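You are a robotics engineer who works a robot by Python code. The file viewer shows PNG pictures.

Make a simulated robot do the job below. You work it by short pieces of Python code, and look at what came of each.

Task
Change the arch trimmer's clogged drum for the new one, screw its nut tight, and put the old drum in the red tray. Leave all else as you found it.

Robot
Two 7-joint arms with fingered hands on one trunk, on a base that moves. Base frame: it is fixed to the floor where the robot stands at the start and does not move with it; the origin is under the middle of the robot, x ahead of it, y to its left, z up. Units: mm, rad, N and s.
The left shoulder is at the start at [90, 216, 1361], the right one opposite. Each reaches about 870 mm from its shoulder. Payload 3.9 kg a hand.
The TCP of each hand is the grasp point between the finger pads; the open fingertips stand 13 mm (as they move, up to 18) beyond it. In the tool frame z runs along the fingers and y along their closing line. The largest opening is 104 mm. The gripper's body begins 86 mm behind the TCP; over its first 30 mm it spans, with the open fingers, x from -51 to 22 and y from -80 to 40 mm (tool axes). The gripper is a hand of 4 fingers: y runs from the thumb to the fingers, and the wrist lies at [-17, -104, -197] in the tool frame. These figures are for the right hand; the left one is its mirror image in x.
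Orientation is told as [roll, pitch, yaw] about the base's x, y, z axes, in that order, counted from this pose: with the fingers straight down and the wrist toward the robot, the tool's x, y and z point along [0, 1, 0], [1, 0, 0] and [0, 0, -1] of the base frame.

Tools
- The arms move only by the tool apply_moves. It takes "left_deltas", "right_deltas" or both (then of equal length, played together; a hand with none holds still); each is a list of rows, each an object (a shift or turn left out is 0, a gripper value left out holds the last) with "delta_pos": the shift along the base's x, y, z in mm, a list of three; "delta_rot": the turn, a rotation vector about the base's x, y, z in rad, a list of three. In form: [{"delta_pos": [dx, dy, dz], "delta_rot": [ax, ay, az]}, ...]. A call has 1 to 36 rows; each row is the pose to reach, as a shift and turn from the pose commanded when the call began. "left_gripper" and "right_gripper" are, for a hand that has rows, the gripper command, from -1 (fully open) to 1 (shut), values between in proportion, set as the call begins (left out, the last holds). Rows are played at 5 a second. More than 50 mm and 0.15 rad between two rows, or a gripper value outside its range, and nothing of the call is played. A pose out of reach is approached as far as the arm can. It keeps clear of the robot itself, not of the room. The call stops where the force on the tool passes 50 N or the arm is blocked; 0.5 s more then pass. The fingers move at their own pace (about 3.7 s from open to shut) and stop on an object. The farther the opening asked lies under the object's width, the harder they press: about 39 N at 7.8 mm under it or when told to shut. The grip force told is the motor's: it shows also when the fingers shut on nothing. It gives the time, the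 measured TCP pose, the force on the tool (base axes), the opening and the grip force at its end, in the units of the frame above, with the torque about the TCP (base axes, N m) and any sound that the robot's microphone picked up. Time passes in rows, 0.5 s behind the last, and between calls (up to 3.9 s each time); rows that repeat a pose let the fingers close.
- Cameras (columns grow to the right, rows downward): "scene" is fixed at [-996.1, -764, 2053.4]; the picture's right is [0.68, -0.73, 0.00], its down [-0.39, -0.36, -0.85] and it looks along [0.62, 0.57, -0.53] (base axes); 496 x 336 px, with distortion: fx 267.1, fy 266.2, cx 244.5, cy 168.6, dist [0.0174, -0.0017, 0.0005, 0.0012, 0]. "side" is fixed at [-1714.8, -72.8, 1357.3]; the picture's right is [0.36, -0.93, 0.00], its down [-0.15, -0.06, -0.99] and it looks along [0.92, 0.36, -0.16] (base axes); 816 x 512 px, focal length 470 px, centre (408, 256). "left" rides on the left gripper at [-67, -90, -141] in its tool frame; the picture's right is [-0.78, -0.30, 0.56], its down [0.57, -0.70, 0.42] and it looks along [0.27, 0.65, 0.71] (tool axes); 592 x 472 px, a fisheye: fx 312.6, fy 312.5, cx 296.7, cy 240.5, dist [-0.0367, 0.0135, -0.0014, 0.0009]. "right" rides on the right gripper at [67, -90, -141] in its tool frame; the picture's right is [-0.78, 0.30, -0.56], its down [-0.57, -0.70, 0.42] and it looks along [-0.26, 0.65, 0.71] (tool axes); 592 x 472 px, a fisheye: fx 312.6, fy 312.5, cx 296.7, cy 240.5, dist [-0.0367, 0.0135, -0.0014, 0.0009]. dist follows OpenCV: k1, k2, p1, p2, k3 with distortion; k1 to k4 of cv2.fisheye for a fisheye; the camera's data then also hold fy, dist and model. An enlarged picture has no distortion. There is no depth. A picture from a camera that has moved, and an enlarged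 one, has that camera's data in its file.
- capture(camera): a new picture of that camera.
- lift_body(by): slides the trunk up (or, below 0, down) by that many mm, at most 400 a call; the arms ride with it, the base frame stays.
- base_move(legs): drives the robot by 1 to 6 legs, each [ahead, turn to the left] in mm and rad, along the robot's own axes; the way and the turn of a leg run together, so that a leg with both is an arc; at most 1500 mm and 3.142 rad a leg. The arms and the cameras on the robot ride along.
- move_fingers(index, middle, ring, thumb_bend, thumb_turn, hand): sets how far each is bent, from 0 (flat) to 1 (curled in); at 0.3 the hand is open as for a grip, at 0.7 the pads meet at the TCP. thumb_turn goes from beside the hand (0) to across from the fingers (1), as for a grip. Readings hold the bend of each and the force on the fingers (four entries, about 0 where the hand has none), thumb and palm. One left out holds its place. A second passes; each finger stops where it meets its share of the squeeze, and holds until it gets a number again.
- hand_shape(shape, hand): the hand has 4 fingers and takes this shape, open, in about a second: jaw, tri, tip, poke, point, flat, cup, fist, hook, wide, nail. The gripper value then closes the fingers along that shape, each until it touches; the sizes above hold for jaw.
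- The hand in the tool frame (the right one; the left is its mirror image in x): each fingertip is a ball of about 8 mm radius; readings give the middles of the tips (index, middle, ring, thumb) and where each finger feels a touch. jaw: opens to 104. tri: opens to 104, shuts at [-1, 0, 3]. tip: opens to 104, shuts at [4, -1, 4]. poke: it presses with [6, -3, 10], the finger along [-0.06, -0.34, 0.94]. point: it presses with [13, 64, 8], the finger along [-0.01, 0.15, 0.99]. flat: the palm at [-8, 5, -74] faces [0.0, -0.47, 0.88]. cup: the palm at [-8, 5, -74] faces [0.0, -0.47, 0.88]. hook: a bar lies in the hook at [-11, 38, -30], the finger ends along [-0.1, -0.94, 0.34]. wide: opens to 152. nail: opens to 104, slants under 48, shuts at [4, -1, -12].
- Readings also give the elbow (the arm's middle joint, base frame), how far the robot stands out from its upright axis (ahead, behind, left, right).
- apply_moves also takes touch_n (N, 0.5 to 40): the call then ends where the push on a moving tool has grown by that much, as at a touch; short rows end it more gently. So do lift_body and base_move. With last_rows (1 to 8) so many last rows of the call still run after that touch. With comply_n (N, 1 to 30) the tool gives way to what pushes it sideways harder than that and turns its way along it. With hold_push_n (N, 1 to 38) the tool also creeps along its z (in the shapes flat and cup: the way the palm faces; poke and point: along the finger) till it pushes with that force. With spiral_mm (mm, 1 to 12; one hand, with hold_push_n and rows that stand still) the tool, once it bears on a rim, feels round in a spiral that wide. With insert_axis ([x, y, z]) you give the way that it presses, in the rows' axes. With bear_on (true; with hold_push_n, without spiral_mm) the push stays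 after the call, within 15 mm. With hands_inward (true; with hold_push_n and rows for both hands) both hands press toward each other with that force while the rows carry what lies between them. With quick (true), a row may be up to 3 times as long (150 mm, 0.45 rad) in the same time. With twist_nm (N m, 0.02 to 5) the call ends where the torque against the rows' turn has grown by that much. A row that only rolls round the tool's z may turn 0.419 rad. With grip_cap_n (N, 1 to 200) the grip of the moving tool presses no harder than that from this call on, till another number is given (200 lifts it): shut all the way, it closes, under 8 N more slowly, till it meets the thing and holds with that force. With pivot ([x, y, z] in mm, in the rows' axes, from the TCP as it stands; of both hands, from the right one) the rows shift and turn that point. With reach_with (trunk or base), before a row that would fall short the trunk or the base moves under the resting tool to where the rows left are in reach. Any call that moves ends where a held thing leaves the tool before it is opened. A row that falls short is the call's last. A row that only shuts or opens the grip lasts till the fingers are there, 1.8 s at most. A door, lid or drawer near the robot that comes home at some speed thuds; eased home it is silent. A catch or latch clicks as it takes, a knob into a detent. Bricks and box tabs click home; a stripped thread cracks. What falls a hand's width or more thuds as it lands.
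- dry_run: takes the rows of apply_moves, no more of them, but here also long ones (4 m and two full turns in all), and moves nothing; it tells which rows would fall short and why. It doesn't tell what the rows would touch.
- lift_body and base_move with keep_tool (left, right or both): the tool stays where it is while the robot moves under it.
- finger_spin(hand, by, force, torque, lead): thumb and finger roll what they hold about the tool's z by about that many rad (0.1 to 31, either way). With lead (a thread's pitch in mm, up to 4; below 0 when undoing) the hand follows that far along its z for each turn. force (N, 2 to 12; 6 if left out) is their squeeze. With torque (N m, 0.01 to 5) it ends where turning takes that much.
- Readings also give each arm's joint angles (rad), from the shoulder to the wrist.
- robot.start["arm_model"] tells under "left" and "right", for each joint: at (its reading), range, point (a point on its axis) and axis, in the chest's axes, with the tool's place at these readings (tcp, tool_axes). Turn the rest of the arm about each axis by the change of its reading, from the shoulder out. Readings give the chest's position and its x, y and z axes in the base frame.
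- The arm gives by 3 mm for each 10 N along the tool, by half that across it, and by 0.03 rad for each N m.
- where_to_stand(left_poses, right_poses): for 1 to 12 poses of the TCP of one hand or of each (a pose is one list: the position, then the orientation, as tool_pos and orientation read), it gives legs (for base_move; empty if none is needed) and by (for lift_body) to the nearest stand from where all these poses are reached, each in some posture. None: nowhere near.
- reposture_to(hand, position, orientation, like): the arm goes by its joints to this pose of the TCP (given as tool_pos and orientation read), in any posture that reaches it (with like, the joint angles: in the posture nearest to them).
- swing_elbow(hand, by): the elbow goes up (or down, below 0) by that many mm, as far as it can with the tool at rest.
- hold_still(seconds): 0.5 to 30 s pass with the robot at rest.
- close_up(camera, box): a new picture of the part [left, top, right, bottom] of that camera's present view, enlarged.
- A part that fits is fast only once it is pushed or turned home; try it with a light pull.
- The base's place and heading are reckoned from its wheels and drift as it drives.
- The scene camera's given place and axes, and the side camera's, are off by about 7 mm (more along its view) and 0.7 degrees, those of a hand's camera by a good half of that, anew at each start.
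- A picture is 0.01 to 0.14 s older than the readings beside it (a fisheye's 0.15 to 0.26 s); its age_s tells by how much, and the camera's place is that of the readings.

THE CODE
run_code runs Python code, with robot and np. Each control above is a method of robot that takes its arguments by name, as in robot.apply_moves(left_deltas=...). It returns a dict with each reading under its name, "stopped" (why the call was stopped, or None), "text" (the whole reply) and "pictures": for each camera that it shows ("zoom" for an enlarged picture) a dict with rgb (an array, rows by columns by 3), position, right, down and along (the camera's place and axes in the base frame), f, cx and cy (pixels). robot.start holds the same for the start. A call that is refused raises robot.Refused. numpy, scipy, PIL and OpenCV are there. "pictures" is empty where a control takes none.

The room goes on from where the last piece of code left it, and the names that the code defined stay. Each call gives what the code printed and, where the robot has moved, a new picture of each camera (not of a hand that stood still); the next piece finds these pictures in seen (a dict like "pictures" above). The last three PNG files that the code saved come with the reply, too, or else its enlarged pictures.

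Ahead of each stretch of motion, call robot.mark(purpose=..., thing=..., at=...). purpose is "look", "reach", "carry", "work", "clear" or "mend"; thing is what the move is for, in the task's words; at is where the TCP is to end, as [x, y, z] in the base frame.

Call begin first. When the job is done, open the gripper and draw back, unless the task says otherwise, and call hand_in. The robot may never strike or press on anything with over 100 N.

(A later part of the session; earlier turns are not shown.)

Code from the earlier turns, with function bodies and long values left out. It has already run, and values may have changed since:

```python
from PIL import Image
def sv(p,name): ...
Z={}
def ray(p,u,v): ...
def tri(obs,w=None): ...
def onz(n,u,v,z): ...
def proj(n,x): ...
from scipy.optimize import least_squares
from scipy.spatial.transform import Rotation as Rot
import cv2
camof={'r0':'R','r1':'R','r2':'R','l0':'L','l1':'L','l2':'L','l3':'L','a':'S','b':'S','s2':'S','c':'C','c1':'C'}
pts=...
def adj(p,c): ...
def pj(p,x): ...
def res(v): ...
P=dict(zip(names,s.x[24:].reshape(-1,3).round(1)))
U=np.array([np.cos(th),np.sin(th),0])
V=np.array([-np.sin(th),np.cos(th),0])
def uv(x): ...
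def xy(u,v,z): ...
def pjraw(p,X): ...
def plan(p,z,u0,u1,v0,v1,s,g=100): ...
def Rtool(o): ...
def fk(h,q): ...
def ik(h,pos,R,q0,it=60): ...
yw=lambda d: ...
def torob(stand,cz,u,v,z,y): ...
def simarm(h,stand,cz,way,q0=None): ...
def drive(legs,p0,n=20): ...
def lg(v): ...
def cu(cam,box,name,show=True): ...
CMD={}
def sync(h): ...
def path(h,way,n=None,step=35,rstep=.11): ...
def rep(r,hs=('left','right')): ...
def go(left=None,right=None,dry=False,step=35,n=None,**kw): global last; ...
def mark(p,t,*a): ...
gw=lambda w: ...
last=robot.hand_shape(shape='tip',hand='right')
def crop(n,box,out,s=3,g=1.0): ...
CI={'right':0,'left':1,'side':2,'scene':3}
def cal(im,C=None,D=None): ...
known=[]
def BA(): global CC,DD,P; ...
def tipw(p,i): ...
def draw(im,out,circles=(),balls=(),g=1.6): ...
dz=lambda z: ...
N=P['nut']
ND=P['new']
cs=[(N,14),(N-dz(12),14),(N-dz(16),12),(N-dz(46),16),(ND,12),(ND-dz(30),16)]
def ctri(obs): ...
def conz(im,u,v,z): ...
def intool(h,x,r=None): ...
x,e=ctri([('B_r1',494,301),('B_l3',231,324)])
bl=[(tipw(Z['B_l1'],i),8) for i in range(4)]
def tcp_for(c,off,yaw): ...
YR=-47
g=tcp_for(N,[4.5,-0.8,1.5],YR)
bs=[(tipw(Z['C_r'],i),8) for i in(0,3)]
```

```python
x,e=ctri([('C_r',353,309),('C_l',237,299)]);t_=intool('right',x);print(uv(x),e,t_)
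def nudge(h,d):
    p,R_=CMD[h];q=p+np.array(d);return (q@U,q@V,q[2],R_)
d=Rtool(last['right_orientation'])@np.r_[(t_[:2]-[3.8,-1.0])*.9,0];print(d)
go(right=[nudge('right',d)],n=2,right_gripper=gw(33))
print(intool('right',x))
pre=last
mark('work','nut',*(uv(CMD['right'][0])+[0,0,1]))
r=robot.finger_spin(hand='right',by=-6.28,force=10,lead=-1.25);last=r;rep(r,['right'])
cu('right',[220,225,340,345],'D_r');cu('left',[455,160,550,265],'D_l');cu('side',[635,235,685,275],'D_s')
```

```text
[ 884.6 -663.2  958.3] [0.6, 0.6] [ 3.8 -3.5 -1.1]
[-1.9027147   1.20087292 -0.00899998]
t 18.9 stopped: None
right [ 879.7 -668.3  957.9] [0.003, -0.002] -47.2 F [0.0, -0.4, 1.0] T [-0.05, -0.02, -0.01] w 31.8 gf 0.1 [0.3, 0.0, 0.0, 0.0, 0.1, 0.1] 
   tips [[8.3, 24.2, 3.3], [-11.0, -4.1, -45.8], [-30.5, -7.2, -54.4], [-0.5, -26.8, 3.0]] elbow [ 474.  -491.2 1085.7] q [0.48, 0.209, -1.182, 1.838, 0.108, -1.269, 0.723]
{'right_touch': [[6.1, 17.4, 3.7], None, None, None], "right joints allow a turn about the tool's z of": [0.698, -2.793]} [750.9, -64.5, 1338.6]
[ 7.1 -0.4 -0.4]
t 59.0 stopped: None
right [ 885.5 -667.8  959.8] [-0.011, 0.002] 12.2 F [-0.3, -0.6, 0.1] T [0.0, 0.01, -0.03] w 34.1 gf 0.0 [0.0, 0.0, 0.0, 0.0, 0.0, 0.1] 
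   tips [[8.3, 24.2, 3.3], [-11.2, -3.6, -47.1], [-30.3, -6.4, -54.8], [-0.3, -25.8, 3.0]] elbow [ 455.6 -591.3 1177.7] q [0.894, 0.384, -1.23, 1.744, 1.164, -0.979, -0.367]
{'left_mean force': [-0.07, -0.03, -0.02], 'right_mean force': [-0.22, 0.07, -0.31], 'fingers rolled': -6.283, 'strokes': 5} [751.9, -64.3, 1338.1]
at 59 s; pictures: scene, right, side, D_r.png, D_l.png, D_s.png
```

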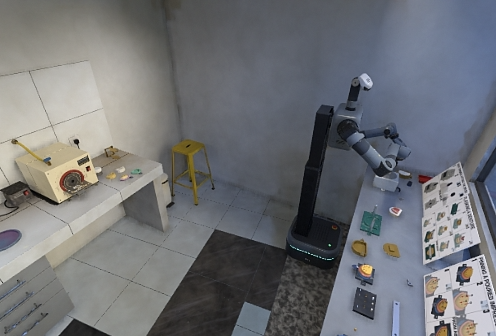

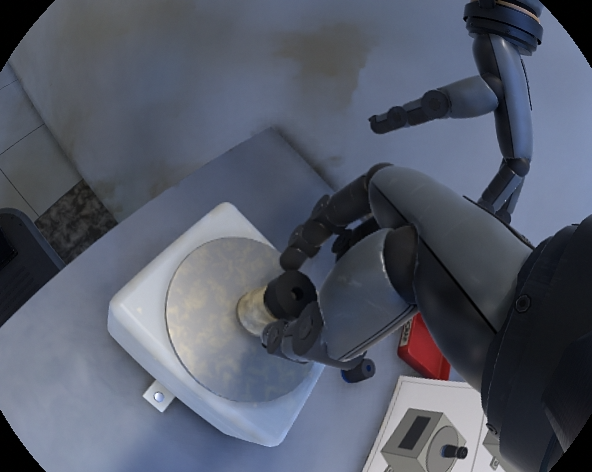

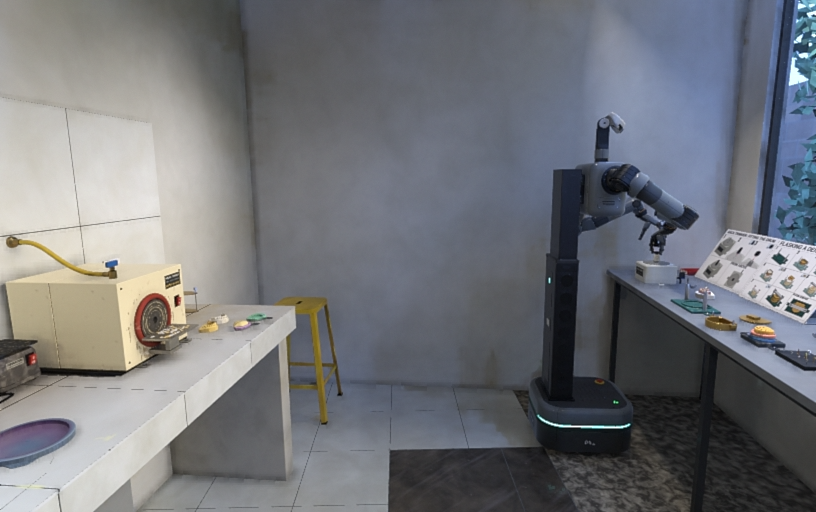

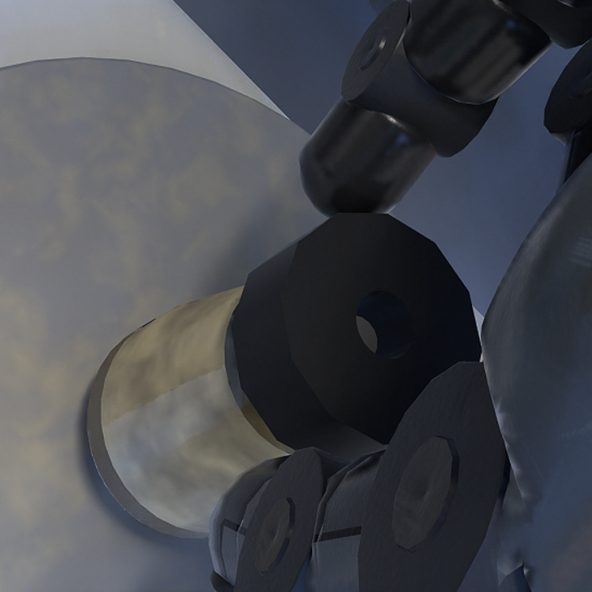

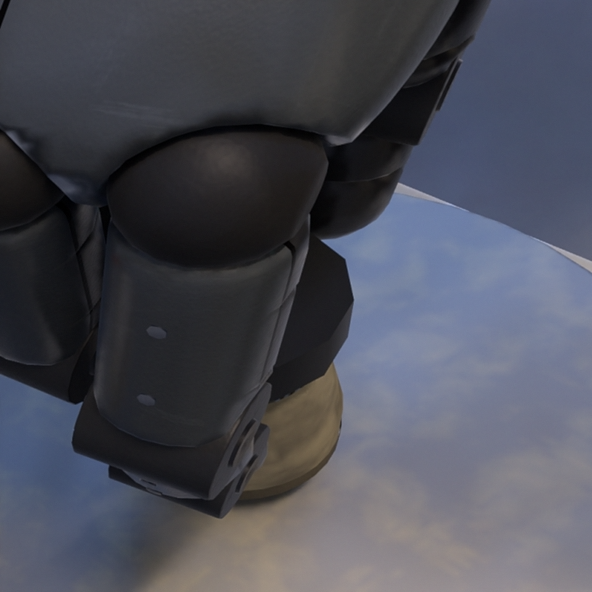

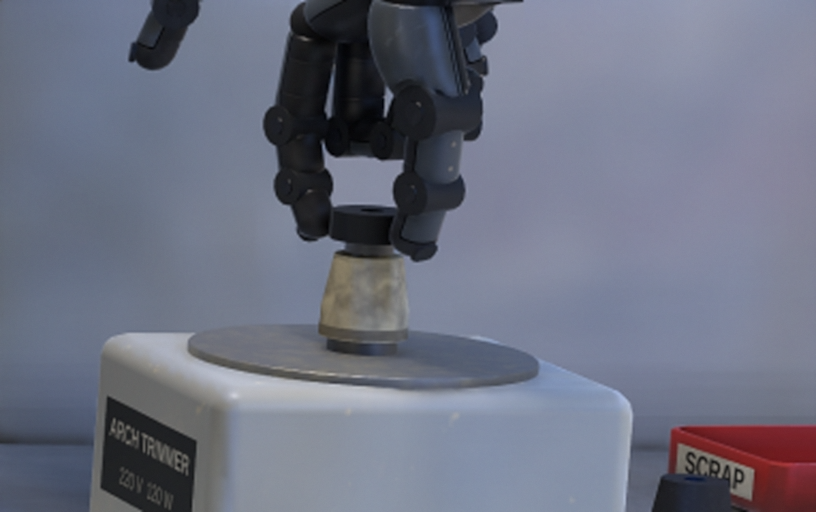

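```python
print(last['text'][-1500:])
def prof(n,x0,x1,y0,y1):
    a=Z[n]['rgb'][y0:y1,x0:x1].astype(float).mean((1,2));return a
def edge(n,x0,x1,y0,y1):
    a=prof(n,x0,x1,y0,y1);m=(a[:3].mean()+a[-3:].mean())/2;s=np.sign(a[0]-m);i=np.argmax((a-m)*s<0);return y0+i-1+(a[i-1]-m)/(a[i-1]-a[i])
sc=(pj(cal('B_s'),N)-pj(cal('B_s'),N+dz(1)))[1];print('px/mm',sc)
for n in('B_s','D_s'):print(edge(n,355,380,195,220))
e0=edge('B_s',355,380,195,220)
sync('right')
print(intool('right',N),intool('right',conz('D_r',384,324,958)),uv(conz('D_r',384,324,958)))
for y in(-90,-70,-47,-20,12,40,70,90): 
    pass
simarm('right',(707,-258,-87.4),1338,[(884,-664,960,y) for y in(12,40,70,90,12,-47,-70,-90)],last['right_joint angles'])
```

```text
time: 59.0
left_tool_pos: [1170.0, -399.3, 1010.3]
left_orientation: [0.001, -0.002, -1.485]
left_force: [0.5, -0.5, 0.5]
left_mean force: [-0.07, -0.03, -0.02]
left_wrist_torque: [0.0, 0.01, -0.01]
left_grip_width: 103.9
left_finger_force: 0.1
left_shape: jaw
left_bend: [0.3, 0.3, 0.3, 0.3, 0.98]
left_finger forces: [0.1, 0.0, 0.0, 0.0, 0.0, 0.1]
left_fingertips: [[-11.9, 58.5, 2.6], [11.1, 60.4, 3.6], [35.5, 61.1, 0.6], [0.2, -59.8, 1.9]]
left_joint angles: [-0.243, 0.389, 0.021, 2.34, 0.445, -1.407, 0.0]
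left_elbow: [1075.6, 12.3, 1072.3]
right_tool_pos: [1028.9, -414.1, 959.8]
right_orientation: [-0.011, 0.002, 0.476]
right_force: [-0.3, -0.6, 0.1]
right_mean force: [-0.22, 0.07, -0.31]
right_wrist_torque: [0.0, 0.01, -0.03]
right_grip_width: 34.1
right_finger_force: 0.0
right_shape: tip
right_bend: [0.57, 0.93, 0.95, 0.57, 1.0]
right_finger forces: [0.0, 0.0, 0.0, 0.0, 0.0, 0.1]
right_fingertips: [[8.3, 24.2, 3.3], [-11.2, -3.6, -47.1], [-30.3, -6.4, -54.8], [-0.3, -25.8, 3.0]]
right_joint angles: [0.894, 0.384, -1.23, 1.744, 1.164, -0.979, -0.367]
right_elbow: [593.9, -452.2, 1177.7]
trunk travel left (down, up): [-791.0, 149.0]
robot x, y, heading: [748.7, -62.4, -1.265]
stands out: [526.0, 240.0, 399.0, 325.0]
chest position: [751.9, -64.3, 1338.1]
chest axes: [[0.3031, -0.953, -0.0001], [0.953, 0.3031, -0.0001], [0.0001, -0.0001, 1.0]]
fingers rolled: -6.283
strokes: 5
px/mm 2.4059472277046723
208.6564013170637
205.06376169374693
[2.8 0.1 4.3] [ 1.4 -2.2  1.8] [ 883. -667.  958.]
  (884, -664, 960, 12) [ 0.89  0.39 -1.23  1.75  1.17 -0.98 -0.36] 0.0 elbow [ 452.5 -588.1 1177.7] [ 318. -269. -160.] maxu 817.7
  (884, -664, 960, 40) [ 1.01  0.27 -1.19  1.52  1.55 -1.19 -0.98] 0.0 elbow [ 493.2 -605.2 1199.3] [ 337. -229. -139.] maxu 840.1
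  (884, -664, 960, 70) [ 1.13  0.09 -1.19  1.21  1.72 -1.49 -1.52] 0.0 elbow [ 555.7 -608.8 1220.5] [ 344. -167. -117.] maxu 875.4
  (884, -664, 960, 90) [ 1.22 -0.06 -1.22  1.    1.74 -1.67 -1.85] 0.0 elbow [ 600.7 -600.8 1236. ] [ 338. -122. -102.] maxu 900.8
  (884, -664, 960, 12) [ 0.92  0.4  -1.25  1.75  1.19 -0.96 -0.35] 0.0 elbow [ 451.4 -592.6 1184.5] [ 323. -270. -154.] maxu 893.8
  (884, -664, 960, -47) [ 0.59  0.26 -1.26  1.85  0.17 -1.26  0.84] 0.0 elbow [ 464.8 -519.4 1107.1] [ 250. -254. -231.] maxu 823.0
  (884, -664, 960, -70) [ 0.53  0.13 -1.27  1.76 -0.06 -1.49  1.17] 0.0 elbow [ 499.9 -495.9 1090.8] [ 228. -218. -247.] maxu 843.8
  (884, -664, 960, -90) [ 0.49 -0.01 -1.26  1.64 -0.19 -1.68  1.42] 0.0 elbow [ 537.6 -478.8 1085.8] [ 213. -179. -252.] maxu 867.2
at 59 s; pictures: none, as the robot has not moved
```

```python
SP=xy(884.2,-664.6,0)
def swing(h,c,off,z,y0,y1,k=4):
    return [tcp_for(np.r_[c[:2],z],[off[0],off[1],0],y) for y in np.linspace(y0,y1,k+1)[1:]]
w=swing('right',SP,(4,-1),959.3,12,-45)
mark('work','nut',w[-1][0],w[-1][1],967)
go(right=w,right_gripper=gw(38))
r=robot.finger_spin(hand='right',by=-31,force=7,lead=-1.5);last=r;rep(r,['right']);sync('right')
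cu('right',[220,225,340,345],'E_r');cu('left',[455,160,550,265],'E_l');cu('side',[635,235,685,275],'E_s')
```

```text
t 61.6 stopped: None
right [ 881.8 -666.9  959.9] [0.002, 0.001] -45.0 F [0.2, -0.4, 0.8] T [-0.01, 0.03, 0.02] w 37.2 gf 0.1 [0.1, 0.1, 0.0, 0.0, 0.0, 0.1] 
   tips [[8.8, 27.1, 4.0], [-10.3, -4.5, -45.5], [-30.0, -7.5, -54.0], [-0.1, -27.6, 3.2]] elbow [ 465.5 -513.8 1105.6] q [0.564, 0.26, -1.232, 1.855, 0.178, -1.243, 0.768]
{"right joints allow a turn about the tool's z of": [0.873, -2.793]} [752.2, -64.1, 1338.1]
t 130.5 stopped: None
right [ 885.5 -666.5  962.5] [-0.013, -0.015] 95.2 F [-0.7, 0.7, -0.6] T [-0.02, -0.02, 0.02] w 32.0 gf 0.1 [0.1, 0.0, 0.0, 0.1, 0.1, 0.1] 
   tips [[9.1, 24.3, 4.6], [-10.3, -4.5, -45.5], [-30.0, -7.5, -54.0], [0.3, -25.7, 2.7]] elbow [ 611.7 -598.2 1237.3] q [1.241, -0.087, -1.208, 0.944, 1.745, -1.723, -1.948]
{'left_mean force': [-0.24, 0.16, -0.26], 'right_mean force': [-0.57, -0.07, -0.06], 'fingers rolled': -11.868, 'strokes': 8} [751.5, -65.1, 1333.8]
at 131 s; pictures: scene, right, side, E_r.png, E_l.png, E_s.png
```

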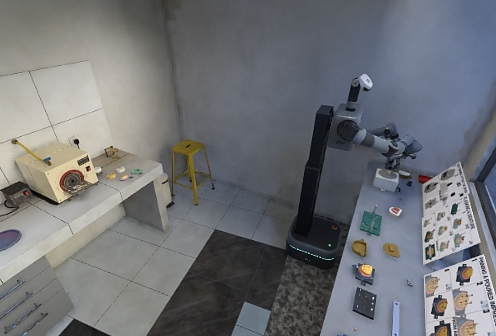

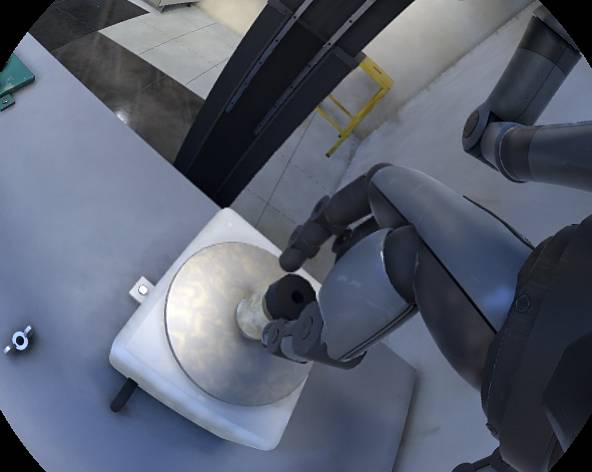

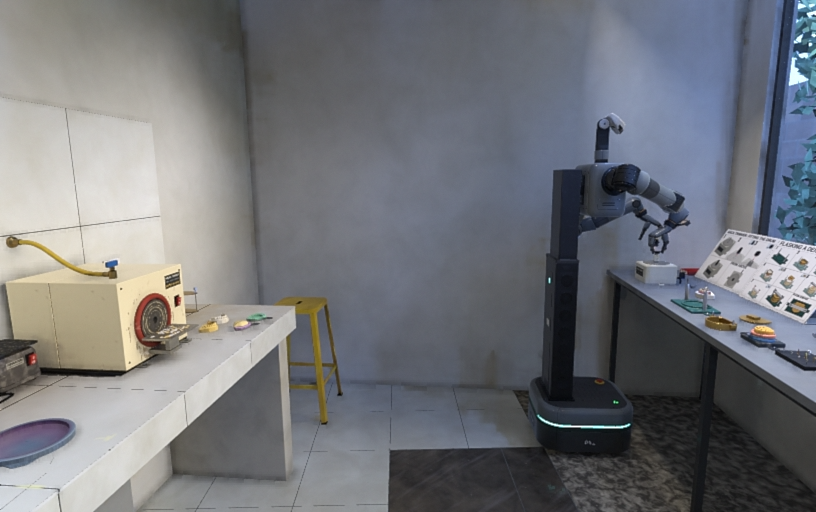

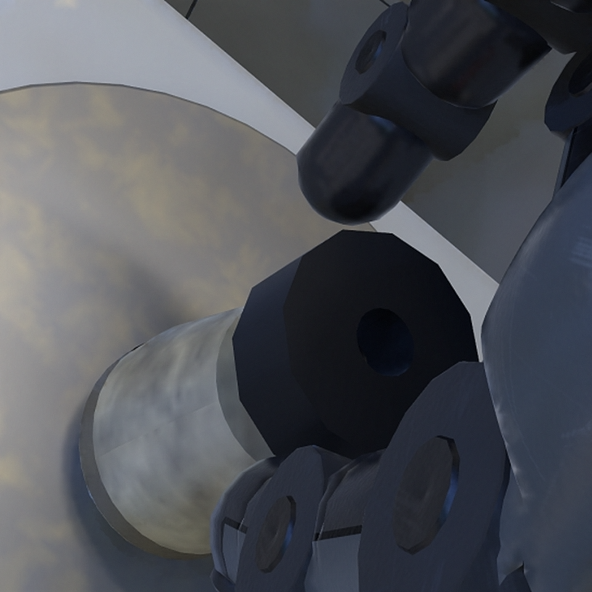

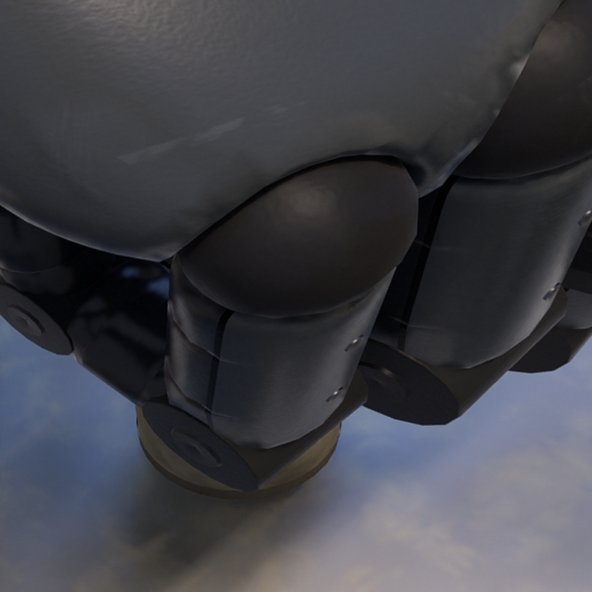

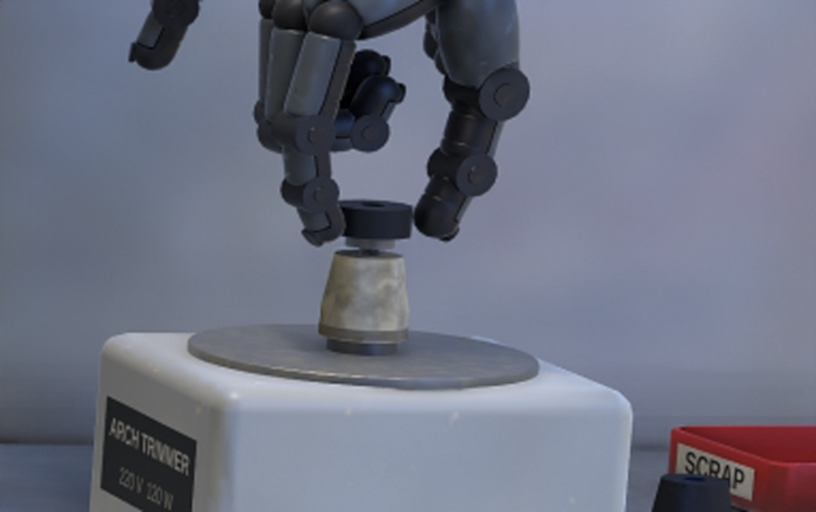

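```python
print(last['text'][-500:]);rep(last)
print((e0-edge('E_s',355,380,188,213))/sc)
print(uv(conz('E_r',385,343,960)),intool('right',conz('E_r',385,343,960)))
```

```text
_fingertips: [[9.1, 24.3, 4.6], [-10.3, -4.5, -45.5], [-30.0, -7.5, -54.0], [0.3, -25.7, 2.7]]
right_joint angles: [1.241, -0.087, -1.208, 0.944, 1.745, -1.723, -1.948]
right_elbow: [746.4, -418.2, 1237.3]
trunk travel left (down, up): [-788.0, 152.0]
robot x, y, heading: [748.7, -62.4, -1.265]
stands out: [576.0, 240.0, 400.0, 299.0]
chest position: [751.5, -65.1, 1333.8]
chest axes: [[0.3031, -0.953, -0.0001], [0.953, 0.3031, -0.0002], [0.0002, -0.0001, 1.0]]
fingers rolled: -11.868
strokes: 8
t 130.5 stopped: None
left [1025.7 -690.2 1010.3] [0.001, -0.002] -100.2 F [0.7, -1.6, 0.1] T [0.01, 0.0, 0.02] w 103.9 gf 0.1 [0.1, 0.0, 0.0, 0.1, 0.0, 0.0] 
   tips [[-11.9, 58.5, 2.6], [11.1, 60.4, 3.6], [35.5, 61.1, 0.6], [0.2, -59.8, 1.9]] elbow [1039.  -269.3 1067.6] q [-0.239, 0.391, 0.023, 2.346, 0.449, -1.417, 0.003]
right [ 885.5 -666.5  962.5] [-0.013, -0.015] 95.2 F [-0.7, 0.7, -0.6] T [-0.02, -0.02, 0.02] w 32.0 gf 0.1 [0.1, 0.0, 0.0, 0.1, 0.1, 0.1] 
   tips [[9.1, 24.3, 4.6], [-10.3, -4.5, -45.5], [-30.0, -7.5, -54.0], [0.3, -25.7, 2.7]] elbow [ 611.7 -598.2 1237.3] q [1.241, -0.087, -1.208, 0.944, 1.745, -1.723, -1.948]
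{'left_mean force': [-0.24, 0.16, -0.26], 'right_mean force': [-0.57, -0.07, -0.06], 'fingers rolled': -11.868, 'strokes': 8} [751.5, -65.1, 1333.8]
3.5950448465817337
[ 885.2 -670.6  960. ] [ 0.7 -4.2  2.4]
at 131 s; pictures: none, as the robot has not moved
```

```python
mark('work','nut',885.5,-666.5,965)
r=robot.finger_spin(hand='right',by=-31,force=7,lead=-1.25);last=r;rep(r,['right']);sync('right')
cu('right',[220,225,340,345],'F_r');cu('side',[635,235,685,275],'F_s')
print((e0-edge('F_s',355,380,180,207))/sc)
```

```text
t 171.0 stopped: it has come off its thread and is still held
right [ 885.1 -666.5  971.7] [-0.023, -0.037] 95.9 F [0.2, 0.4, 0.2] T [-0.01, -0.01, -0.02] w 18.6 gf 3.4 [3.6, 0.0, 0.0, 0.0, 3.3, 0.0] 
   tips [[8.2, 16.7, 4.6], [-11.1, -2.2, -53.6], [-29.8, -6.3, -60.3], [-0.2, -21.6, 3.0]] elbow [ 611.3 -607.7 1254.3] q [1.309, -0.075, -1.267, 0.923, 1.866, -1.705, -1.979]
{'right_touch': [[4.9, 11.9, 4.2], None, None, [-0.5, -13.5, 2.8]], 'fingers rolled': -9.425, 'strokes': 4} [750.9, -64.2, 1334.5]
10.605239235243081
at 171 s; pictures: scene, right, side, F_r.png, F_s.png
```

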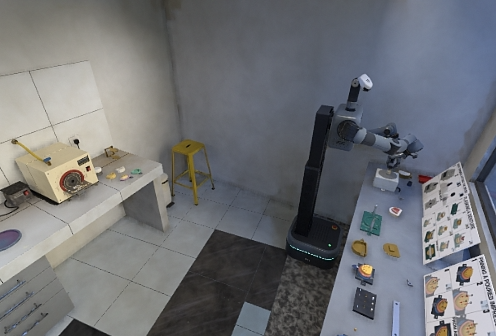

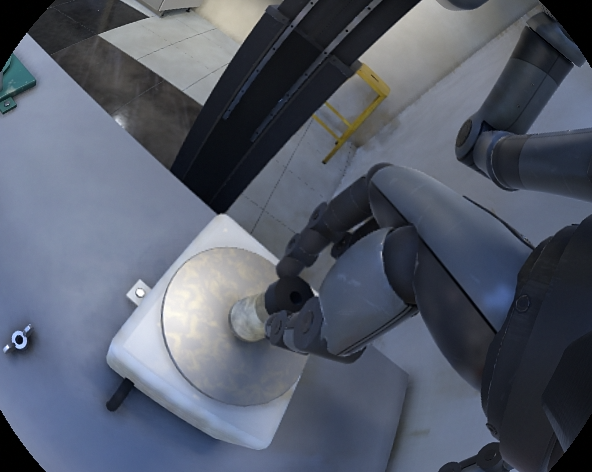

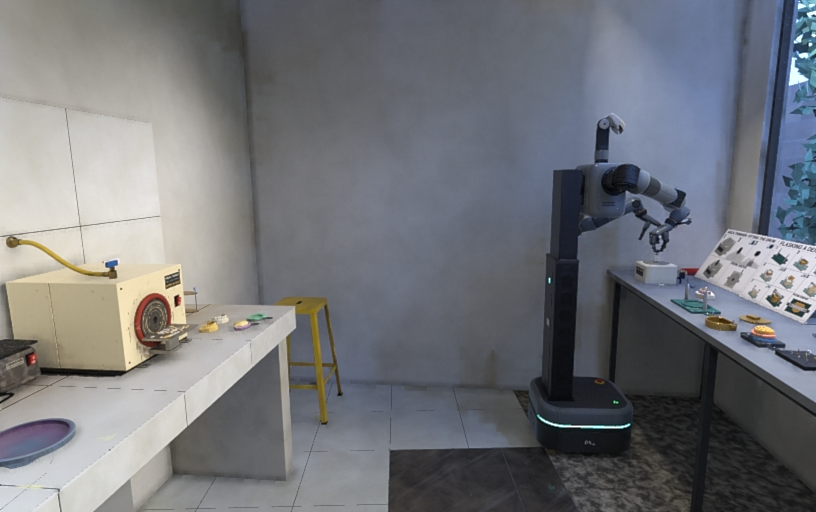

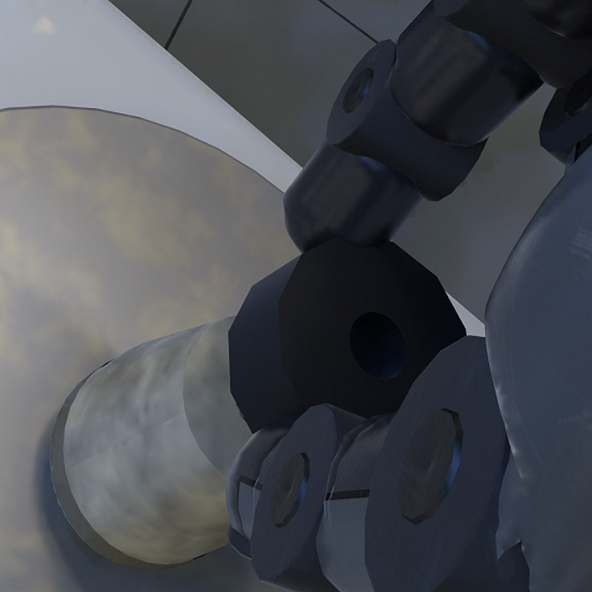

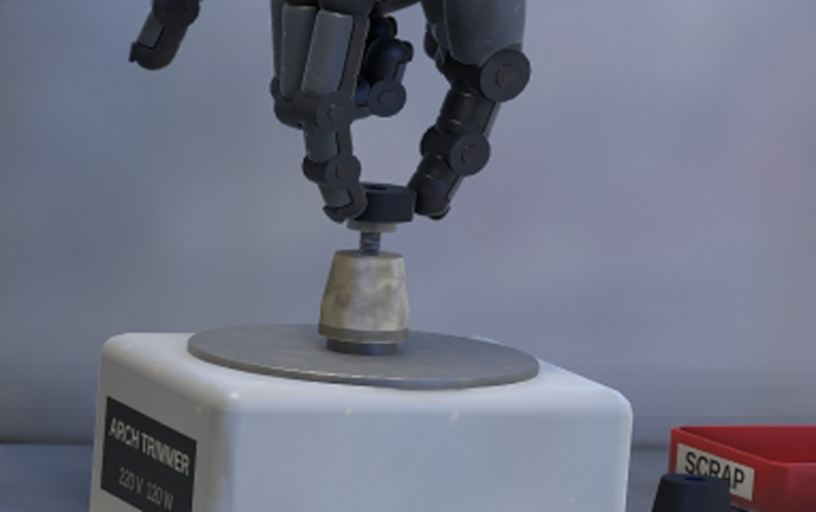

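```python
OFF=last
cu('right',[255,260,320,325],'F_r1',False)
mark('reach','clogged drum',1025,-690,1010)
last=robot.hand_shape(shape='tri',hand='left')
last=robot.hold_still(seconds=2);rep(last)
cu('right',[255,260,320,325],'F_r2',False);cu('side',[645,240,675,262],'F_s2')
draw('F_r1','o1.png',g=2.2);draw('F_r2','o2.png',g=2.2)
g1=cv2.cvtColor(Z['F_r1']['rgb'],cv2.COLOR_RGB2GRAY).astype('f4');g2=cv2.cvtColor(Z['F_r2']['rgb'],cv2.COLOR_RGB2GRAY).astype('f4')
print(cv2.phaseCorrelate(g1[170:420,60:220],g2[170:420,60:220]))
```

```text
t 173.9 stopped: None
left [1025.6 -690.2 1010.3] [0.001, -0.002] -100.2 F [0.6, 0.3, 1.0] T [0.01, 0.02, 0.0] w 103.8 gf 0.0 [0.0, 0.0, 0.0, 0.0, 0.0, 0.1] 
   tips [[-11.9, 58.5, 2.6], [11.1, 60.4, 3.6], [30.1, -7.0, -53.5], [0.2, -59.8, 1.9]] elbow [1042.5 -270.4 1069.5] q [-0.237, 0.391, 0.024, 2.347, 0.45, -1.419, 0.003]
right [ 885.2 -666.4  972. ] [-0.023, -0.037] 95.9 F [-0.9, -0.5, 0.6] T [0.02, 0.02, 0.01] w 18.5 gf 17.2 [16.0, 0.0, 0.1, 0.1, 15.7, 0.0] 
   tips [[8.0, 15.4, 4.1], [-11.2, -1.9, -56.5], [-30.4, -4.1, -63.9], [-1.2, -19.7, 1.9]] elbow [ 611.3 -607.7 1254.3] q [1.311, -0.075, -1.267, 0.925, 1.866, -1.705, -1.977]
{'left_mean force': [-0.03, 0.09, -0.07], 'right_mean force': [-0.7, -0.14, 0.09], 'right_touch': [[5.1, 11.9, 4.0], None, None, [-2.8, -13.1, 2.9]]} [750.8, -64.2, 1334.5]
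((-0.5208591155695217, 0.767855763553257), 0.20020229663848876)
at 174 s; pictures: scene, side, F_s2.png, o1.png, o2.png
```

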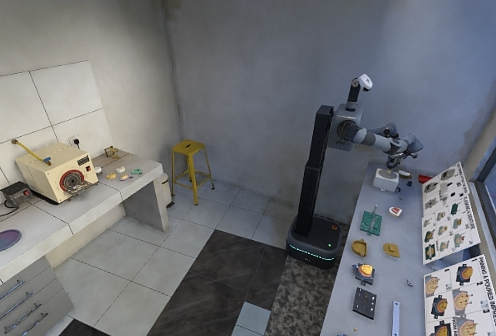

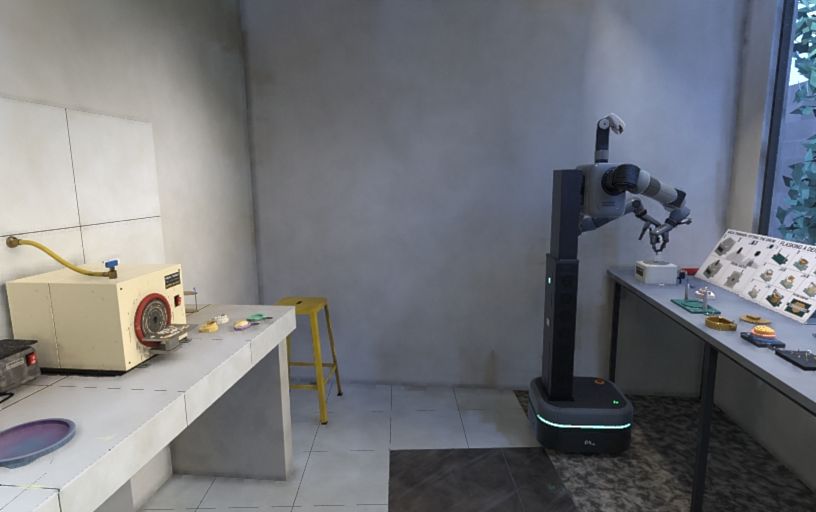

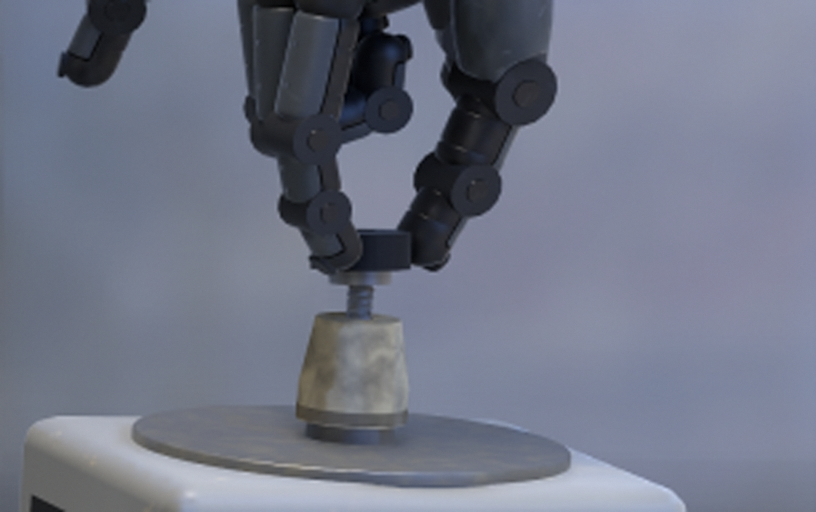

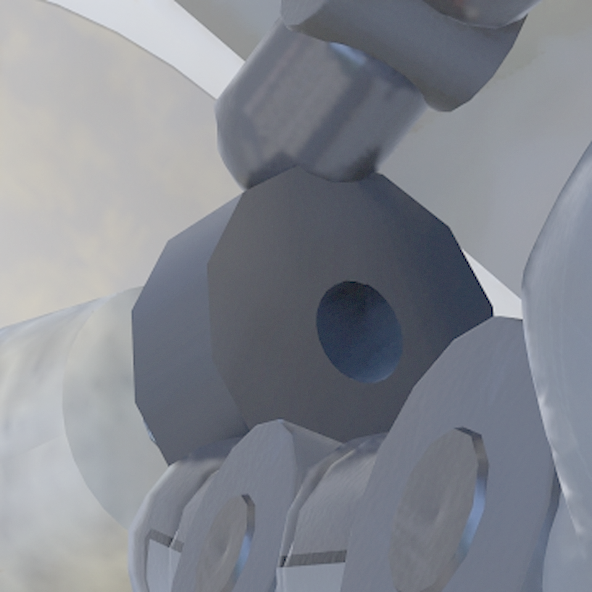

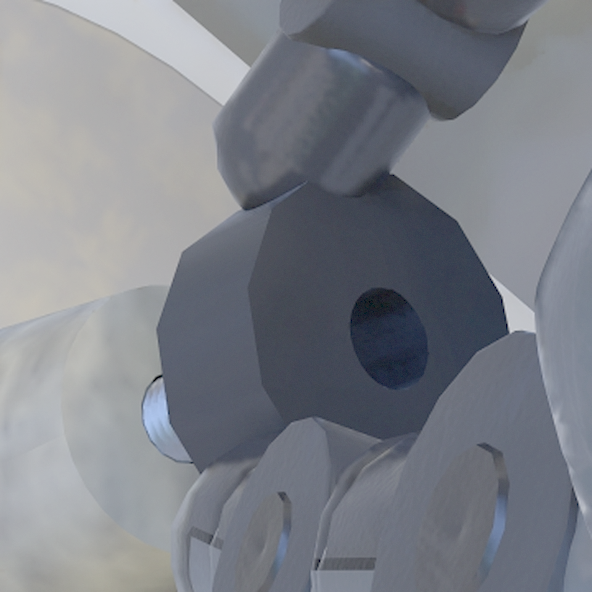

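```python
last=robot.hold_still(seconds=1.5);rep(last,['right'])
cu('right',[255,260,320,325],'F_r3',False)
draw('F_r3','o1.png',g=2.2)
def fitnut(obs,x0,R_=14.5,Hh=12,fixR=True):
    # obs: (im,kind,k,u,v) kind 0 top vertex,1 bottom vertex,2 hole centre
    def pt(v,kind,k):
        Rm=Rot.from_rotvec([v[3],v[4],0]).as_matrix();a=v[5]+k*np.pi/6;R1=R_ if fixR else v[6]
        l=np.zeros(3) if kind==2 else np.array([R1*np.cos(a),R1*np.sin(a),-Hh*kind]);return v[:3]+Rm@l
    cs_={o[0]:cal(o[0]) for o in obs}
    def res(v): return np.concatenate([pj(cs_[im],pt(v,kd,k))-[u,w] for im,kd,k,u,w in obs]+[(v[:3]-x0)/[50,50,3]])
    best=min((least_squares(res,np.r_[x0,0,0,a,R_]) for a in np.arange(0,6.2,1)),key=lambda s:s.cost)
    n=Rot.from_rotvec([best.x[3],best.x[4],0]).apply([0,0,1]);print(uv(best.x[:3]),'axis(u,v) deg',np.degrees([n@U,n@V]).round(1),'ang',np.degrees(best.x[5])%30,best.x[6],best.fun.round(1));return best.x[:3],n
fitnut([('B_l1',0,k,u,v) for k,(u,v) in enumerate([(395,259),(387,206),(342,167),(270,151),(197,161),(139,192),(107,238),(111,289),(150,329),(217,349),(295,343),(362,310)])]+[('B_l1',2,0,244,248),('B_l1',1,7,115,329),('B_l1',1,9,218,390),('B_l1',1,0,387,306)],N,fixR=False)
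fitnut([('F_r2',0,0,501,294),('F_r2',0,1,458,220),('F_r2',0,2,392,173),('F_r2',0,4,272,210),('F_r2',0,5,248,290),('F_r2',0,6,261,384),('F_r2',1,4,182,251),('F_r2',1,5,157,328),('F_r2',1,6,166,416),('F_r2',2,0,389,339)],N+dz(12))
```

```text
t 175.4 stopped: None
right [ 885.2 -666.4  971.9] [-0.023, -0.037] 95.9 F [0.1, -0.2, 0.3] T [0.02, 0.03, 0.01] w 18.6 gf 17.4 [16.2, 0.1, 0.0, 0.1, 15.5, 0.0] 
   tips [[8.0, 15.4, 4.1], [-11.2, -1.9, -56.5], [-30.4, -4.1, -63.9], [-0.5, -19.0, 3.7]] elbow [ 611.3 -607.7 1254.3] q [1.309, -0.075, -1.267, 0.925, 1.866, -1.705, -1.977]
{'left_mean force': [0.02, 0.01, -0.01], 'right_mean force': [-0.51, -0.32, 0.45], 'right_touch': [[5.1, 12.1, 4.5], None, None, [-2.3, -13.0, 3.0]]} [750.8, -64.2, 1334.5]
[ 884.8 -665.4  954.7] axis(u,v) deg [0.  0.8] ang 14.987647622906138 15.049703335520197 [ 1.2  0.1  0.4 -0.2 -1.9 -0.6  0.1 -0.3  0.2 -0.1 -0.3  0.9  0.7  0.6
  0.2 -1.5  0.1 -0.8 -0.2  0.4 -0.   0.5 -0.1  0.3 -0.1  0.2  0.9  0.1
 -1.3  0.4  0.4 -0.  -0.  -0.  -0.3]
[ 887.  -670.9  969.6] axis(u,v) deg [ 5.5 -0.1] ang 9.59670389894741 14.5 [-0.4  0.7 -1.5 -0.3  1.9  0.7  0.6 -0.2 -0.8 -1.2 -0.3  1.1  0.9 -1.
 -0.7 -1.4  1.8  3.2 -1.3 -1.7  0.1 -0.1  0.7]
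at 175 s; pictures: scene, side, o1.png
```

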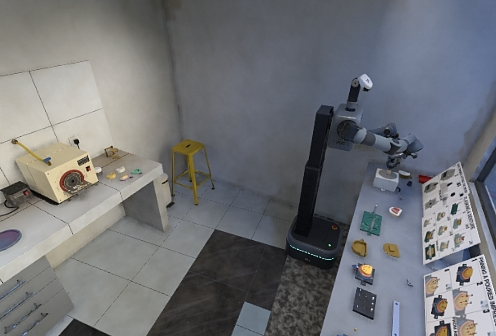

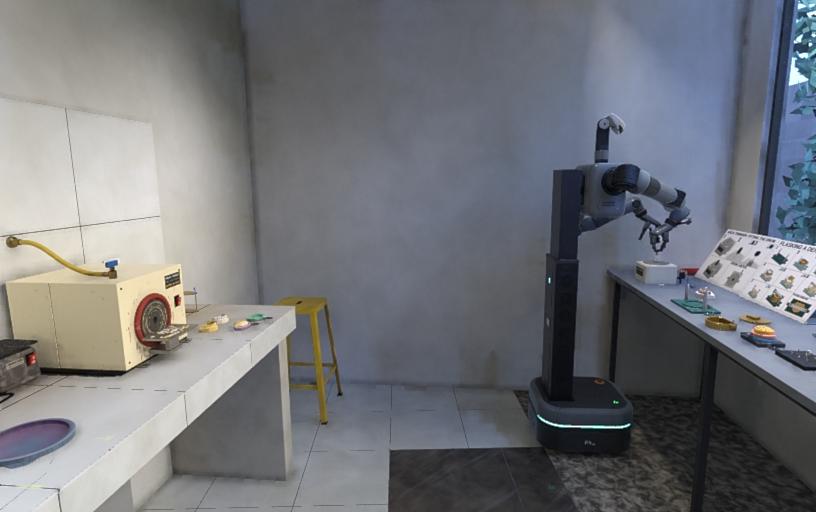

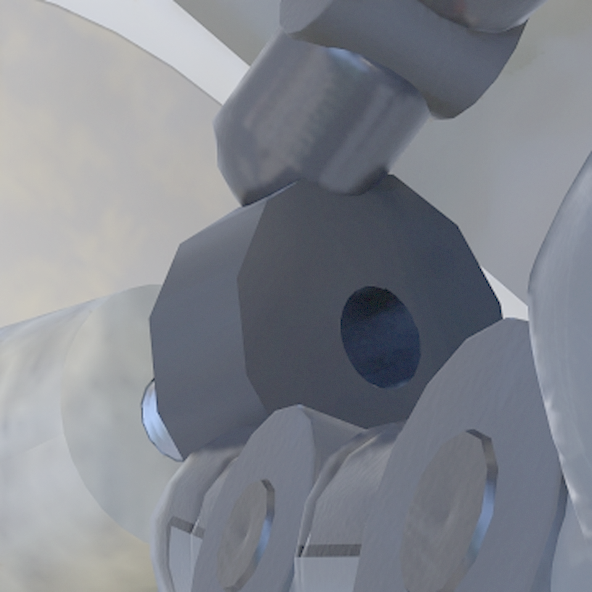

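```python
cu('right',[115,265,170,320],'F_r4',False);cu('right',[2,315,50,365],'F_r5',False)
sync('right')
Rn=CMD['right'][1]
WR=[(885,-666.5,992,Rn),(800,-720,1000,55),(730,-765,990,20)]
WL=[(1020,-689,1010,-100),(960,-678,1003,-100),(895,-668,985,-100)]
go(right=WR,left=WL,dry=True)
mark('carry','nut',730,-765,990)
nr=17
rr,er=path('right',WR,13);rl,el=path('left',WL[1:],9)
rr=rr+[rr[-1]]*2;rl=[{'delta_pos':[0,0,0]}]*6+rl
last=robot.apply_moves(right_deltas=rr,left_deltas=rl,left_gripper=gw(52));CMD['right']=er;CMD['left']=el;rep(last)
draw('F_r4','o1.png');draw('F_r5','o2.png')
```

```text
15 every row is in reach
left fingertips at the last pose, as now bent (base frame): [[1031.0, -472.0, 982.0], [1054.0, -471.0, 981.0], [1067.0, -403.0, 1039.0], [1033.0, -352.0, 984.0]]
right fingertips at the last pose, as now bent (base frame): [[911.0, -534.0, 987.0], [908.0, -559.0, 1048.0], [918.0, -576.0, 1055.0], [889.0, -561.0, 988.0]]
Traceback (most recent call last):
  File "code30", line 12, in <module>
    last=robot.apply_moves(right_deltas=rr,left_deltas=rl,left_gripper=gw(52));CMD['right']=er;CMD['left']=el;rep(last)
Refused: row 5 steps farther than a row can; nothing moved
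at 175 s; pictures: scene, side, 082_zoom.png, 083_zoom.png
```

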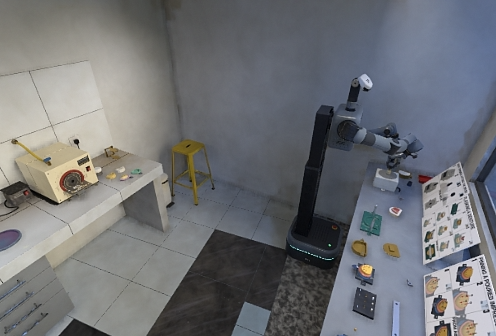

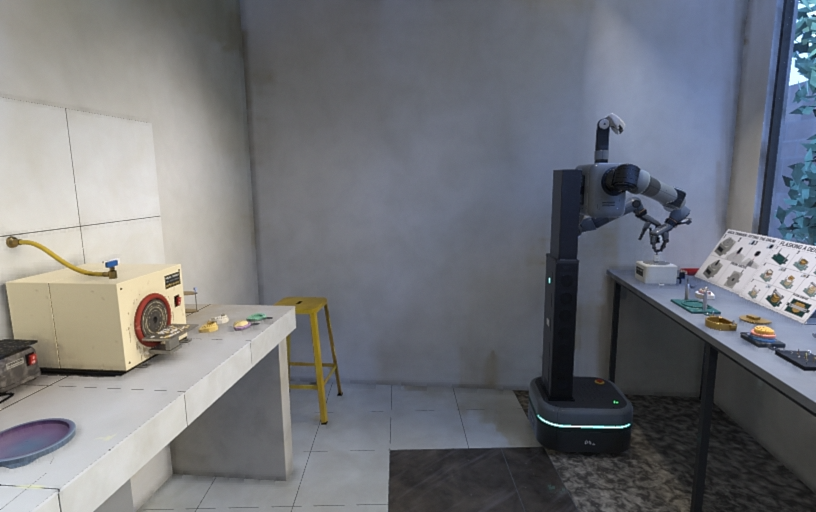

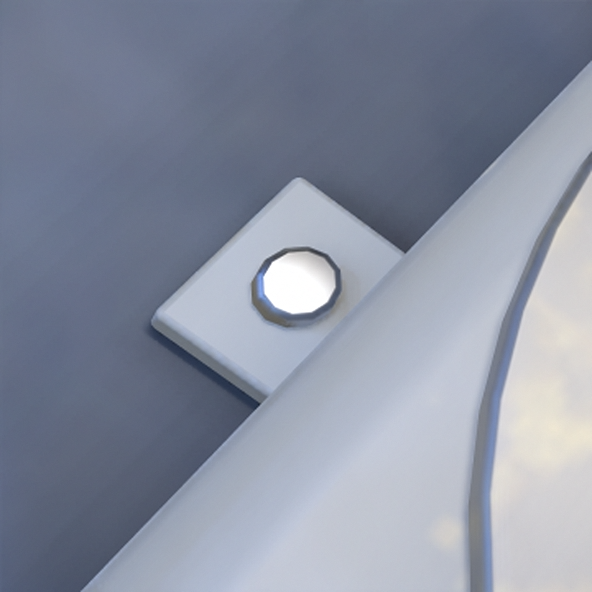

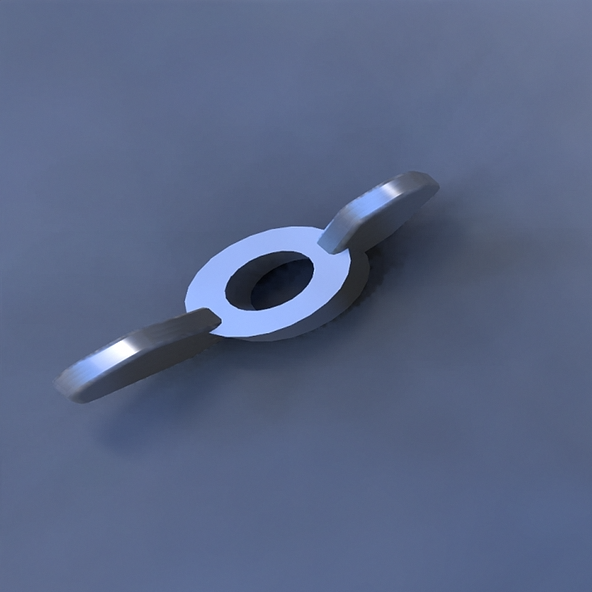

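```python
pts['bolt']+=[('F_r4',300,283)];pts['wing']+=[('F_r5',270,281)];pts['nut']+=[('C_r',353,309),('C_l',237,299)]
mark('carry','nut',730,-765,990)
p0,r0=CMD['right']
lift=[{'delta_pos':[0,0,z]} for z in(5,14)]
CMD['right']=(p0+dz(14),r0)
rr,er=path('right',[(800,-720,1002,55),(730,-765,990,20)],15)
for x in rr:x['delta_pos'][2]+=14
CMD['right']=(p0,r0)
rl,el=path('left',WL[1:],9)
last=robot.apply_moves(right_deltas=lift+rr,left_deltas=[{'delta_pos':[0,0,0]}]*8+rl,left_gripper=gw(52));CMD['right']=er;CMD['left']=el;rep(last)
def look(cam,x,half,name,show=True):
    p=robot.capture(camera=cam)['pictures'][cam];a,b=pjraw(p,np.array(x,float));a=float(a);b=float(b);Hh,Ww=p['rgb'].shape[:2]
    return cu(cam,[max(0,a-half),max(0,b-half),min(Ww,a+half),min(Hh,b+half)],name,show)
look('left',N-dz(25),55,'G_l');look('right',N-dz(10),60,'G_r');cu('side',[635,235,685,275],'G_s')
```

```text
t 179.3 stopped: None
left [ 893.7 -669.2  985.2] [0.001, -0.002] -100.2 F [0.1, 0.2, -1.0] T [0.04, 0.0, 0.0] w 51.5 gf 0.1 [0.0, 0.0, 0.1, 0.1, 0.0, 0.0] 
   tips [[-10.1, 33.9, 4.4], [10.8, 34.3, 4.1], [30.1, -7.0, -53.5], [-0.6, -34.7, 2.8]] elbow [ 998.1 -250.7 1059.2] q [-0.295, 0.281, -0.415, 2.386, 0.009, -1.37, 0.223]
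right [ 729.1 -765.4  991.7] [0.001, -0.001] 20.2 F [0.6, 0.1, -1.0] T [0.03, -0.01, 0.0] w 18.5 gf 18.2 [16.0, 0.0, 0.1, 0.1, 15.4, 0.1] 
   tips [[8.0, 15.4, 4.1], [-11.2, -1.9, -56.5], [-30.4, -4.1, -63.9], [1.3, -19.1, 2.7]] elbow [ 364.4 -606.  1269.5] q [1.105, 0.782, -1.241, 1.688, 1.822, -1.009, -0.953]
{'right_touch': [[5.5, 11.4, 4.3], None, None, [-1.0, -13.9, 2.5]], "left joints allow a turn about the tool's z of": [4.363, -0.873], "right joints allow a turn about the tool's z of": [3.316, -2.443]} [750.4, -64.3, 1334.7]
at 179 s; pictures: scene, right, left, side, G_l.png, G_r.png, G_s.png
```

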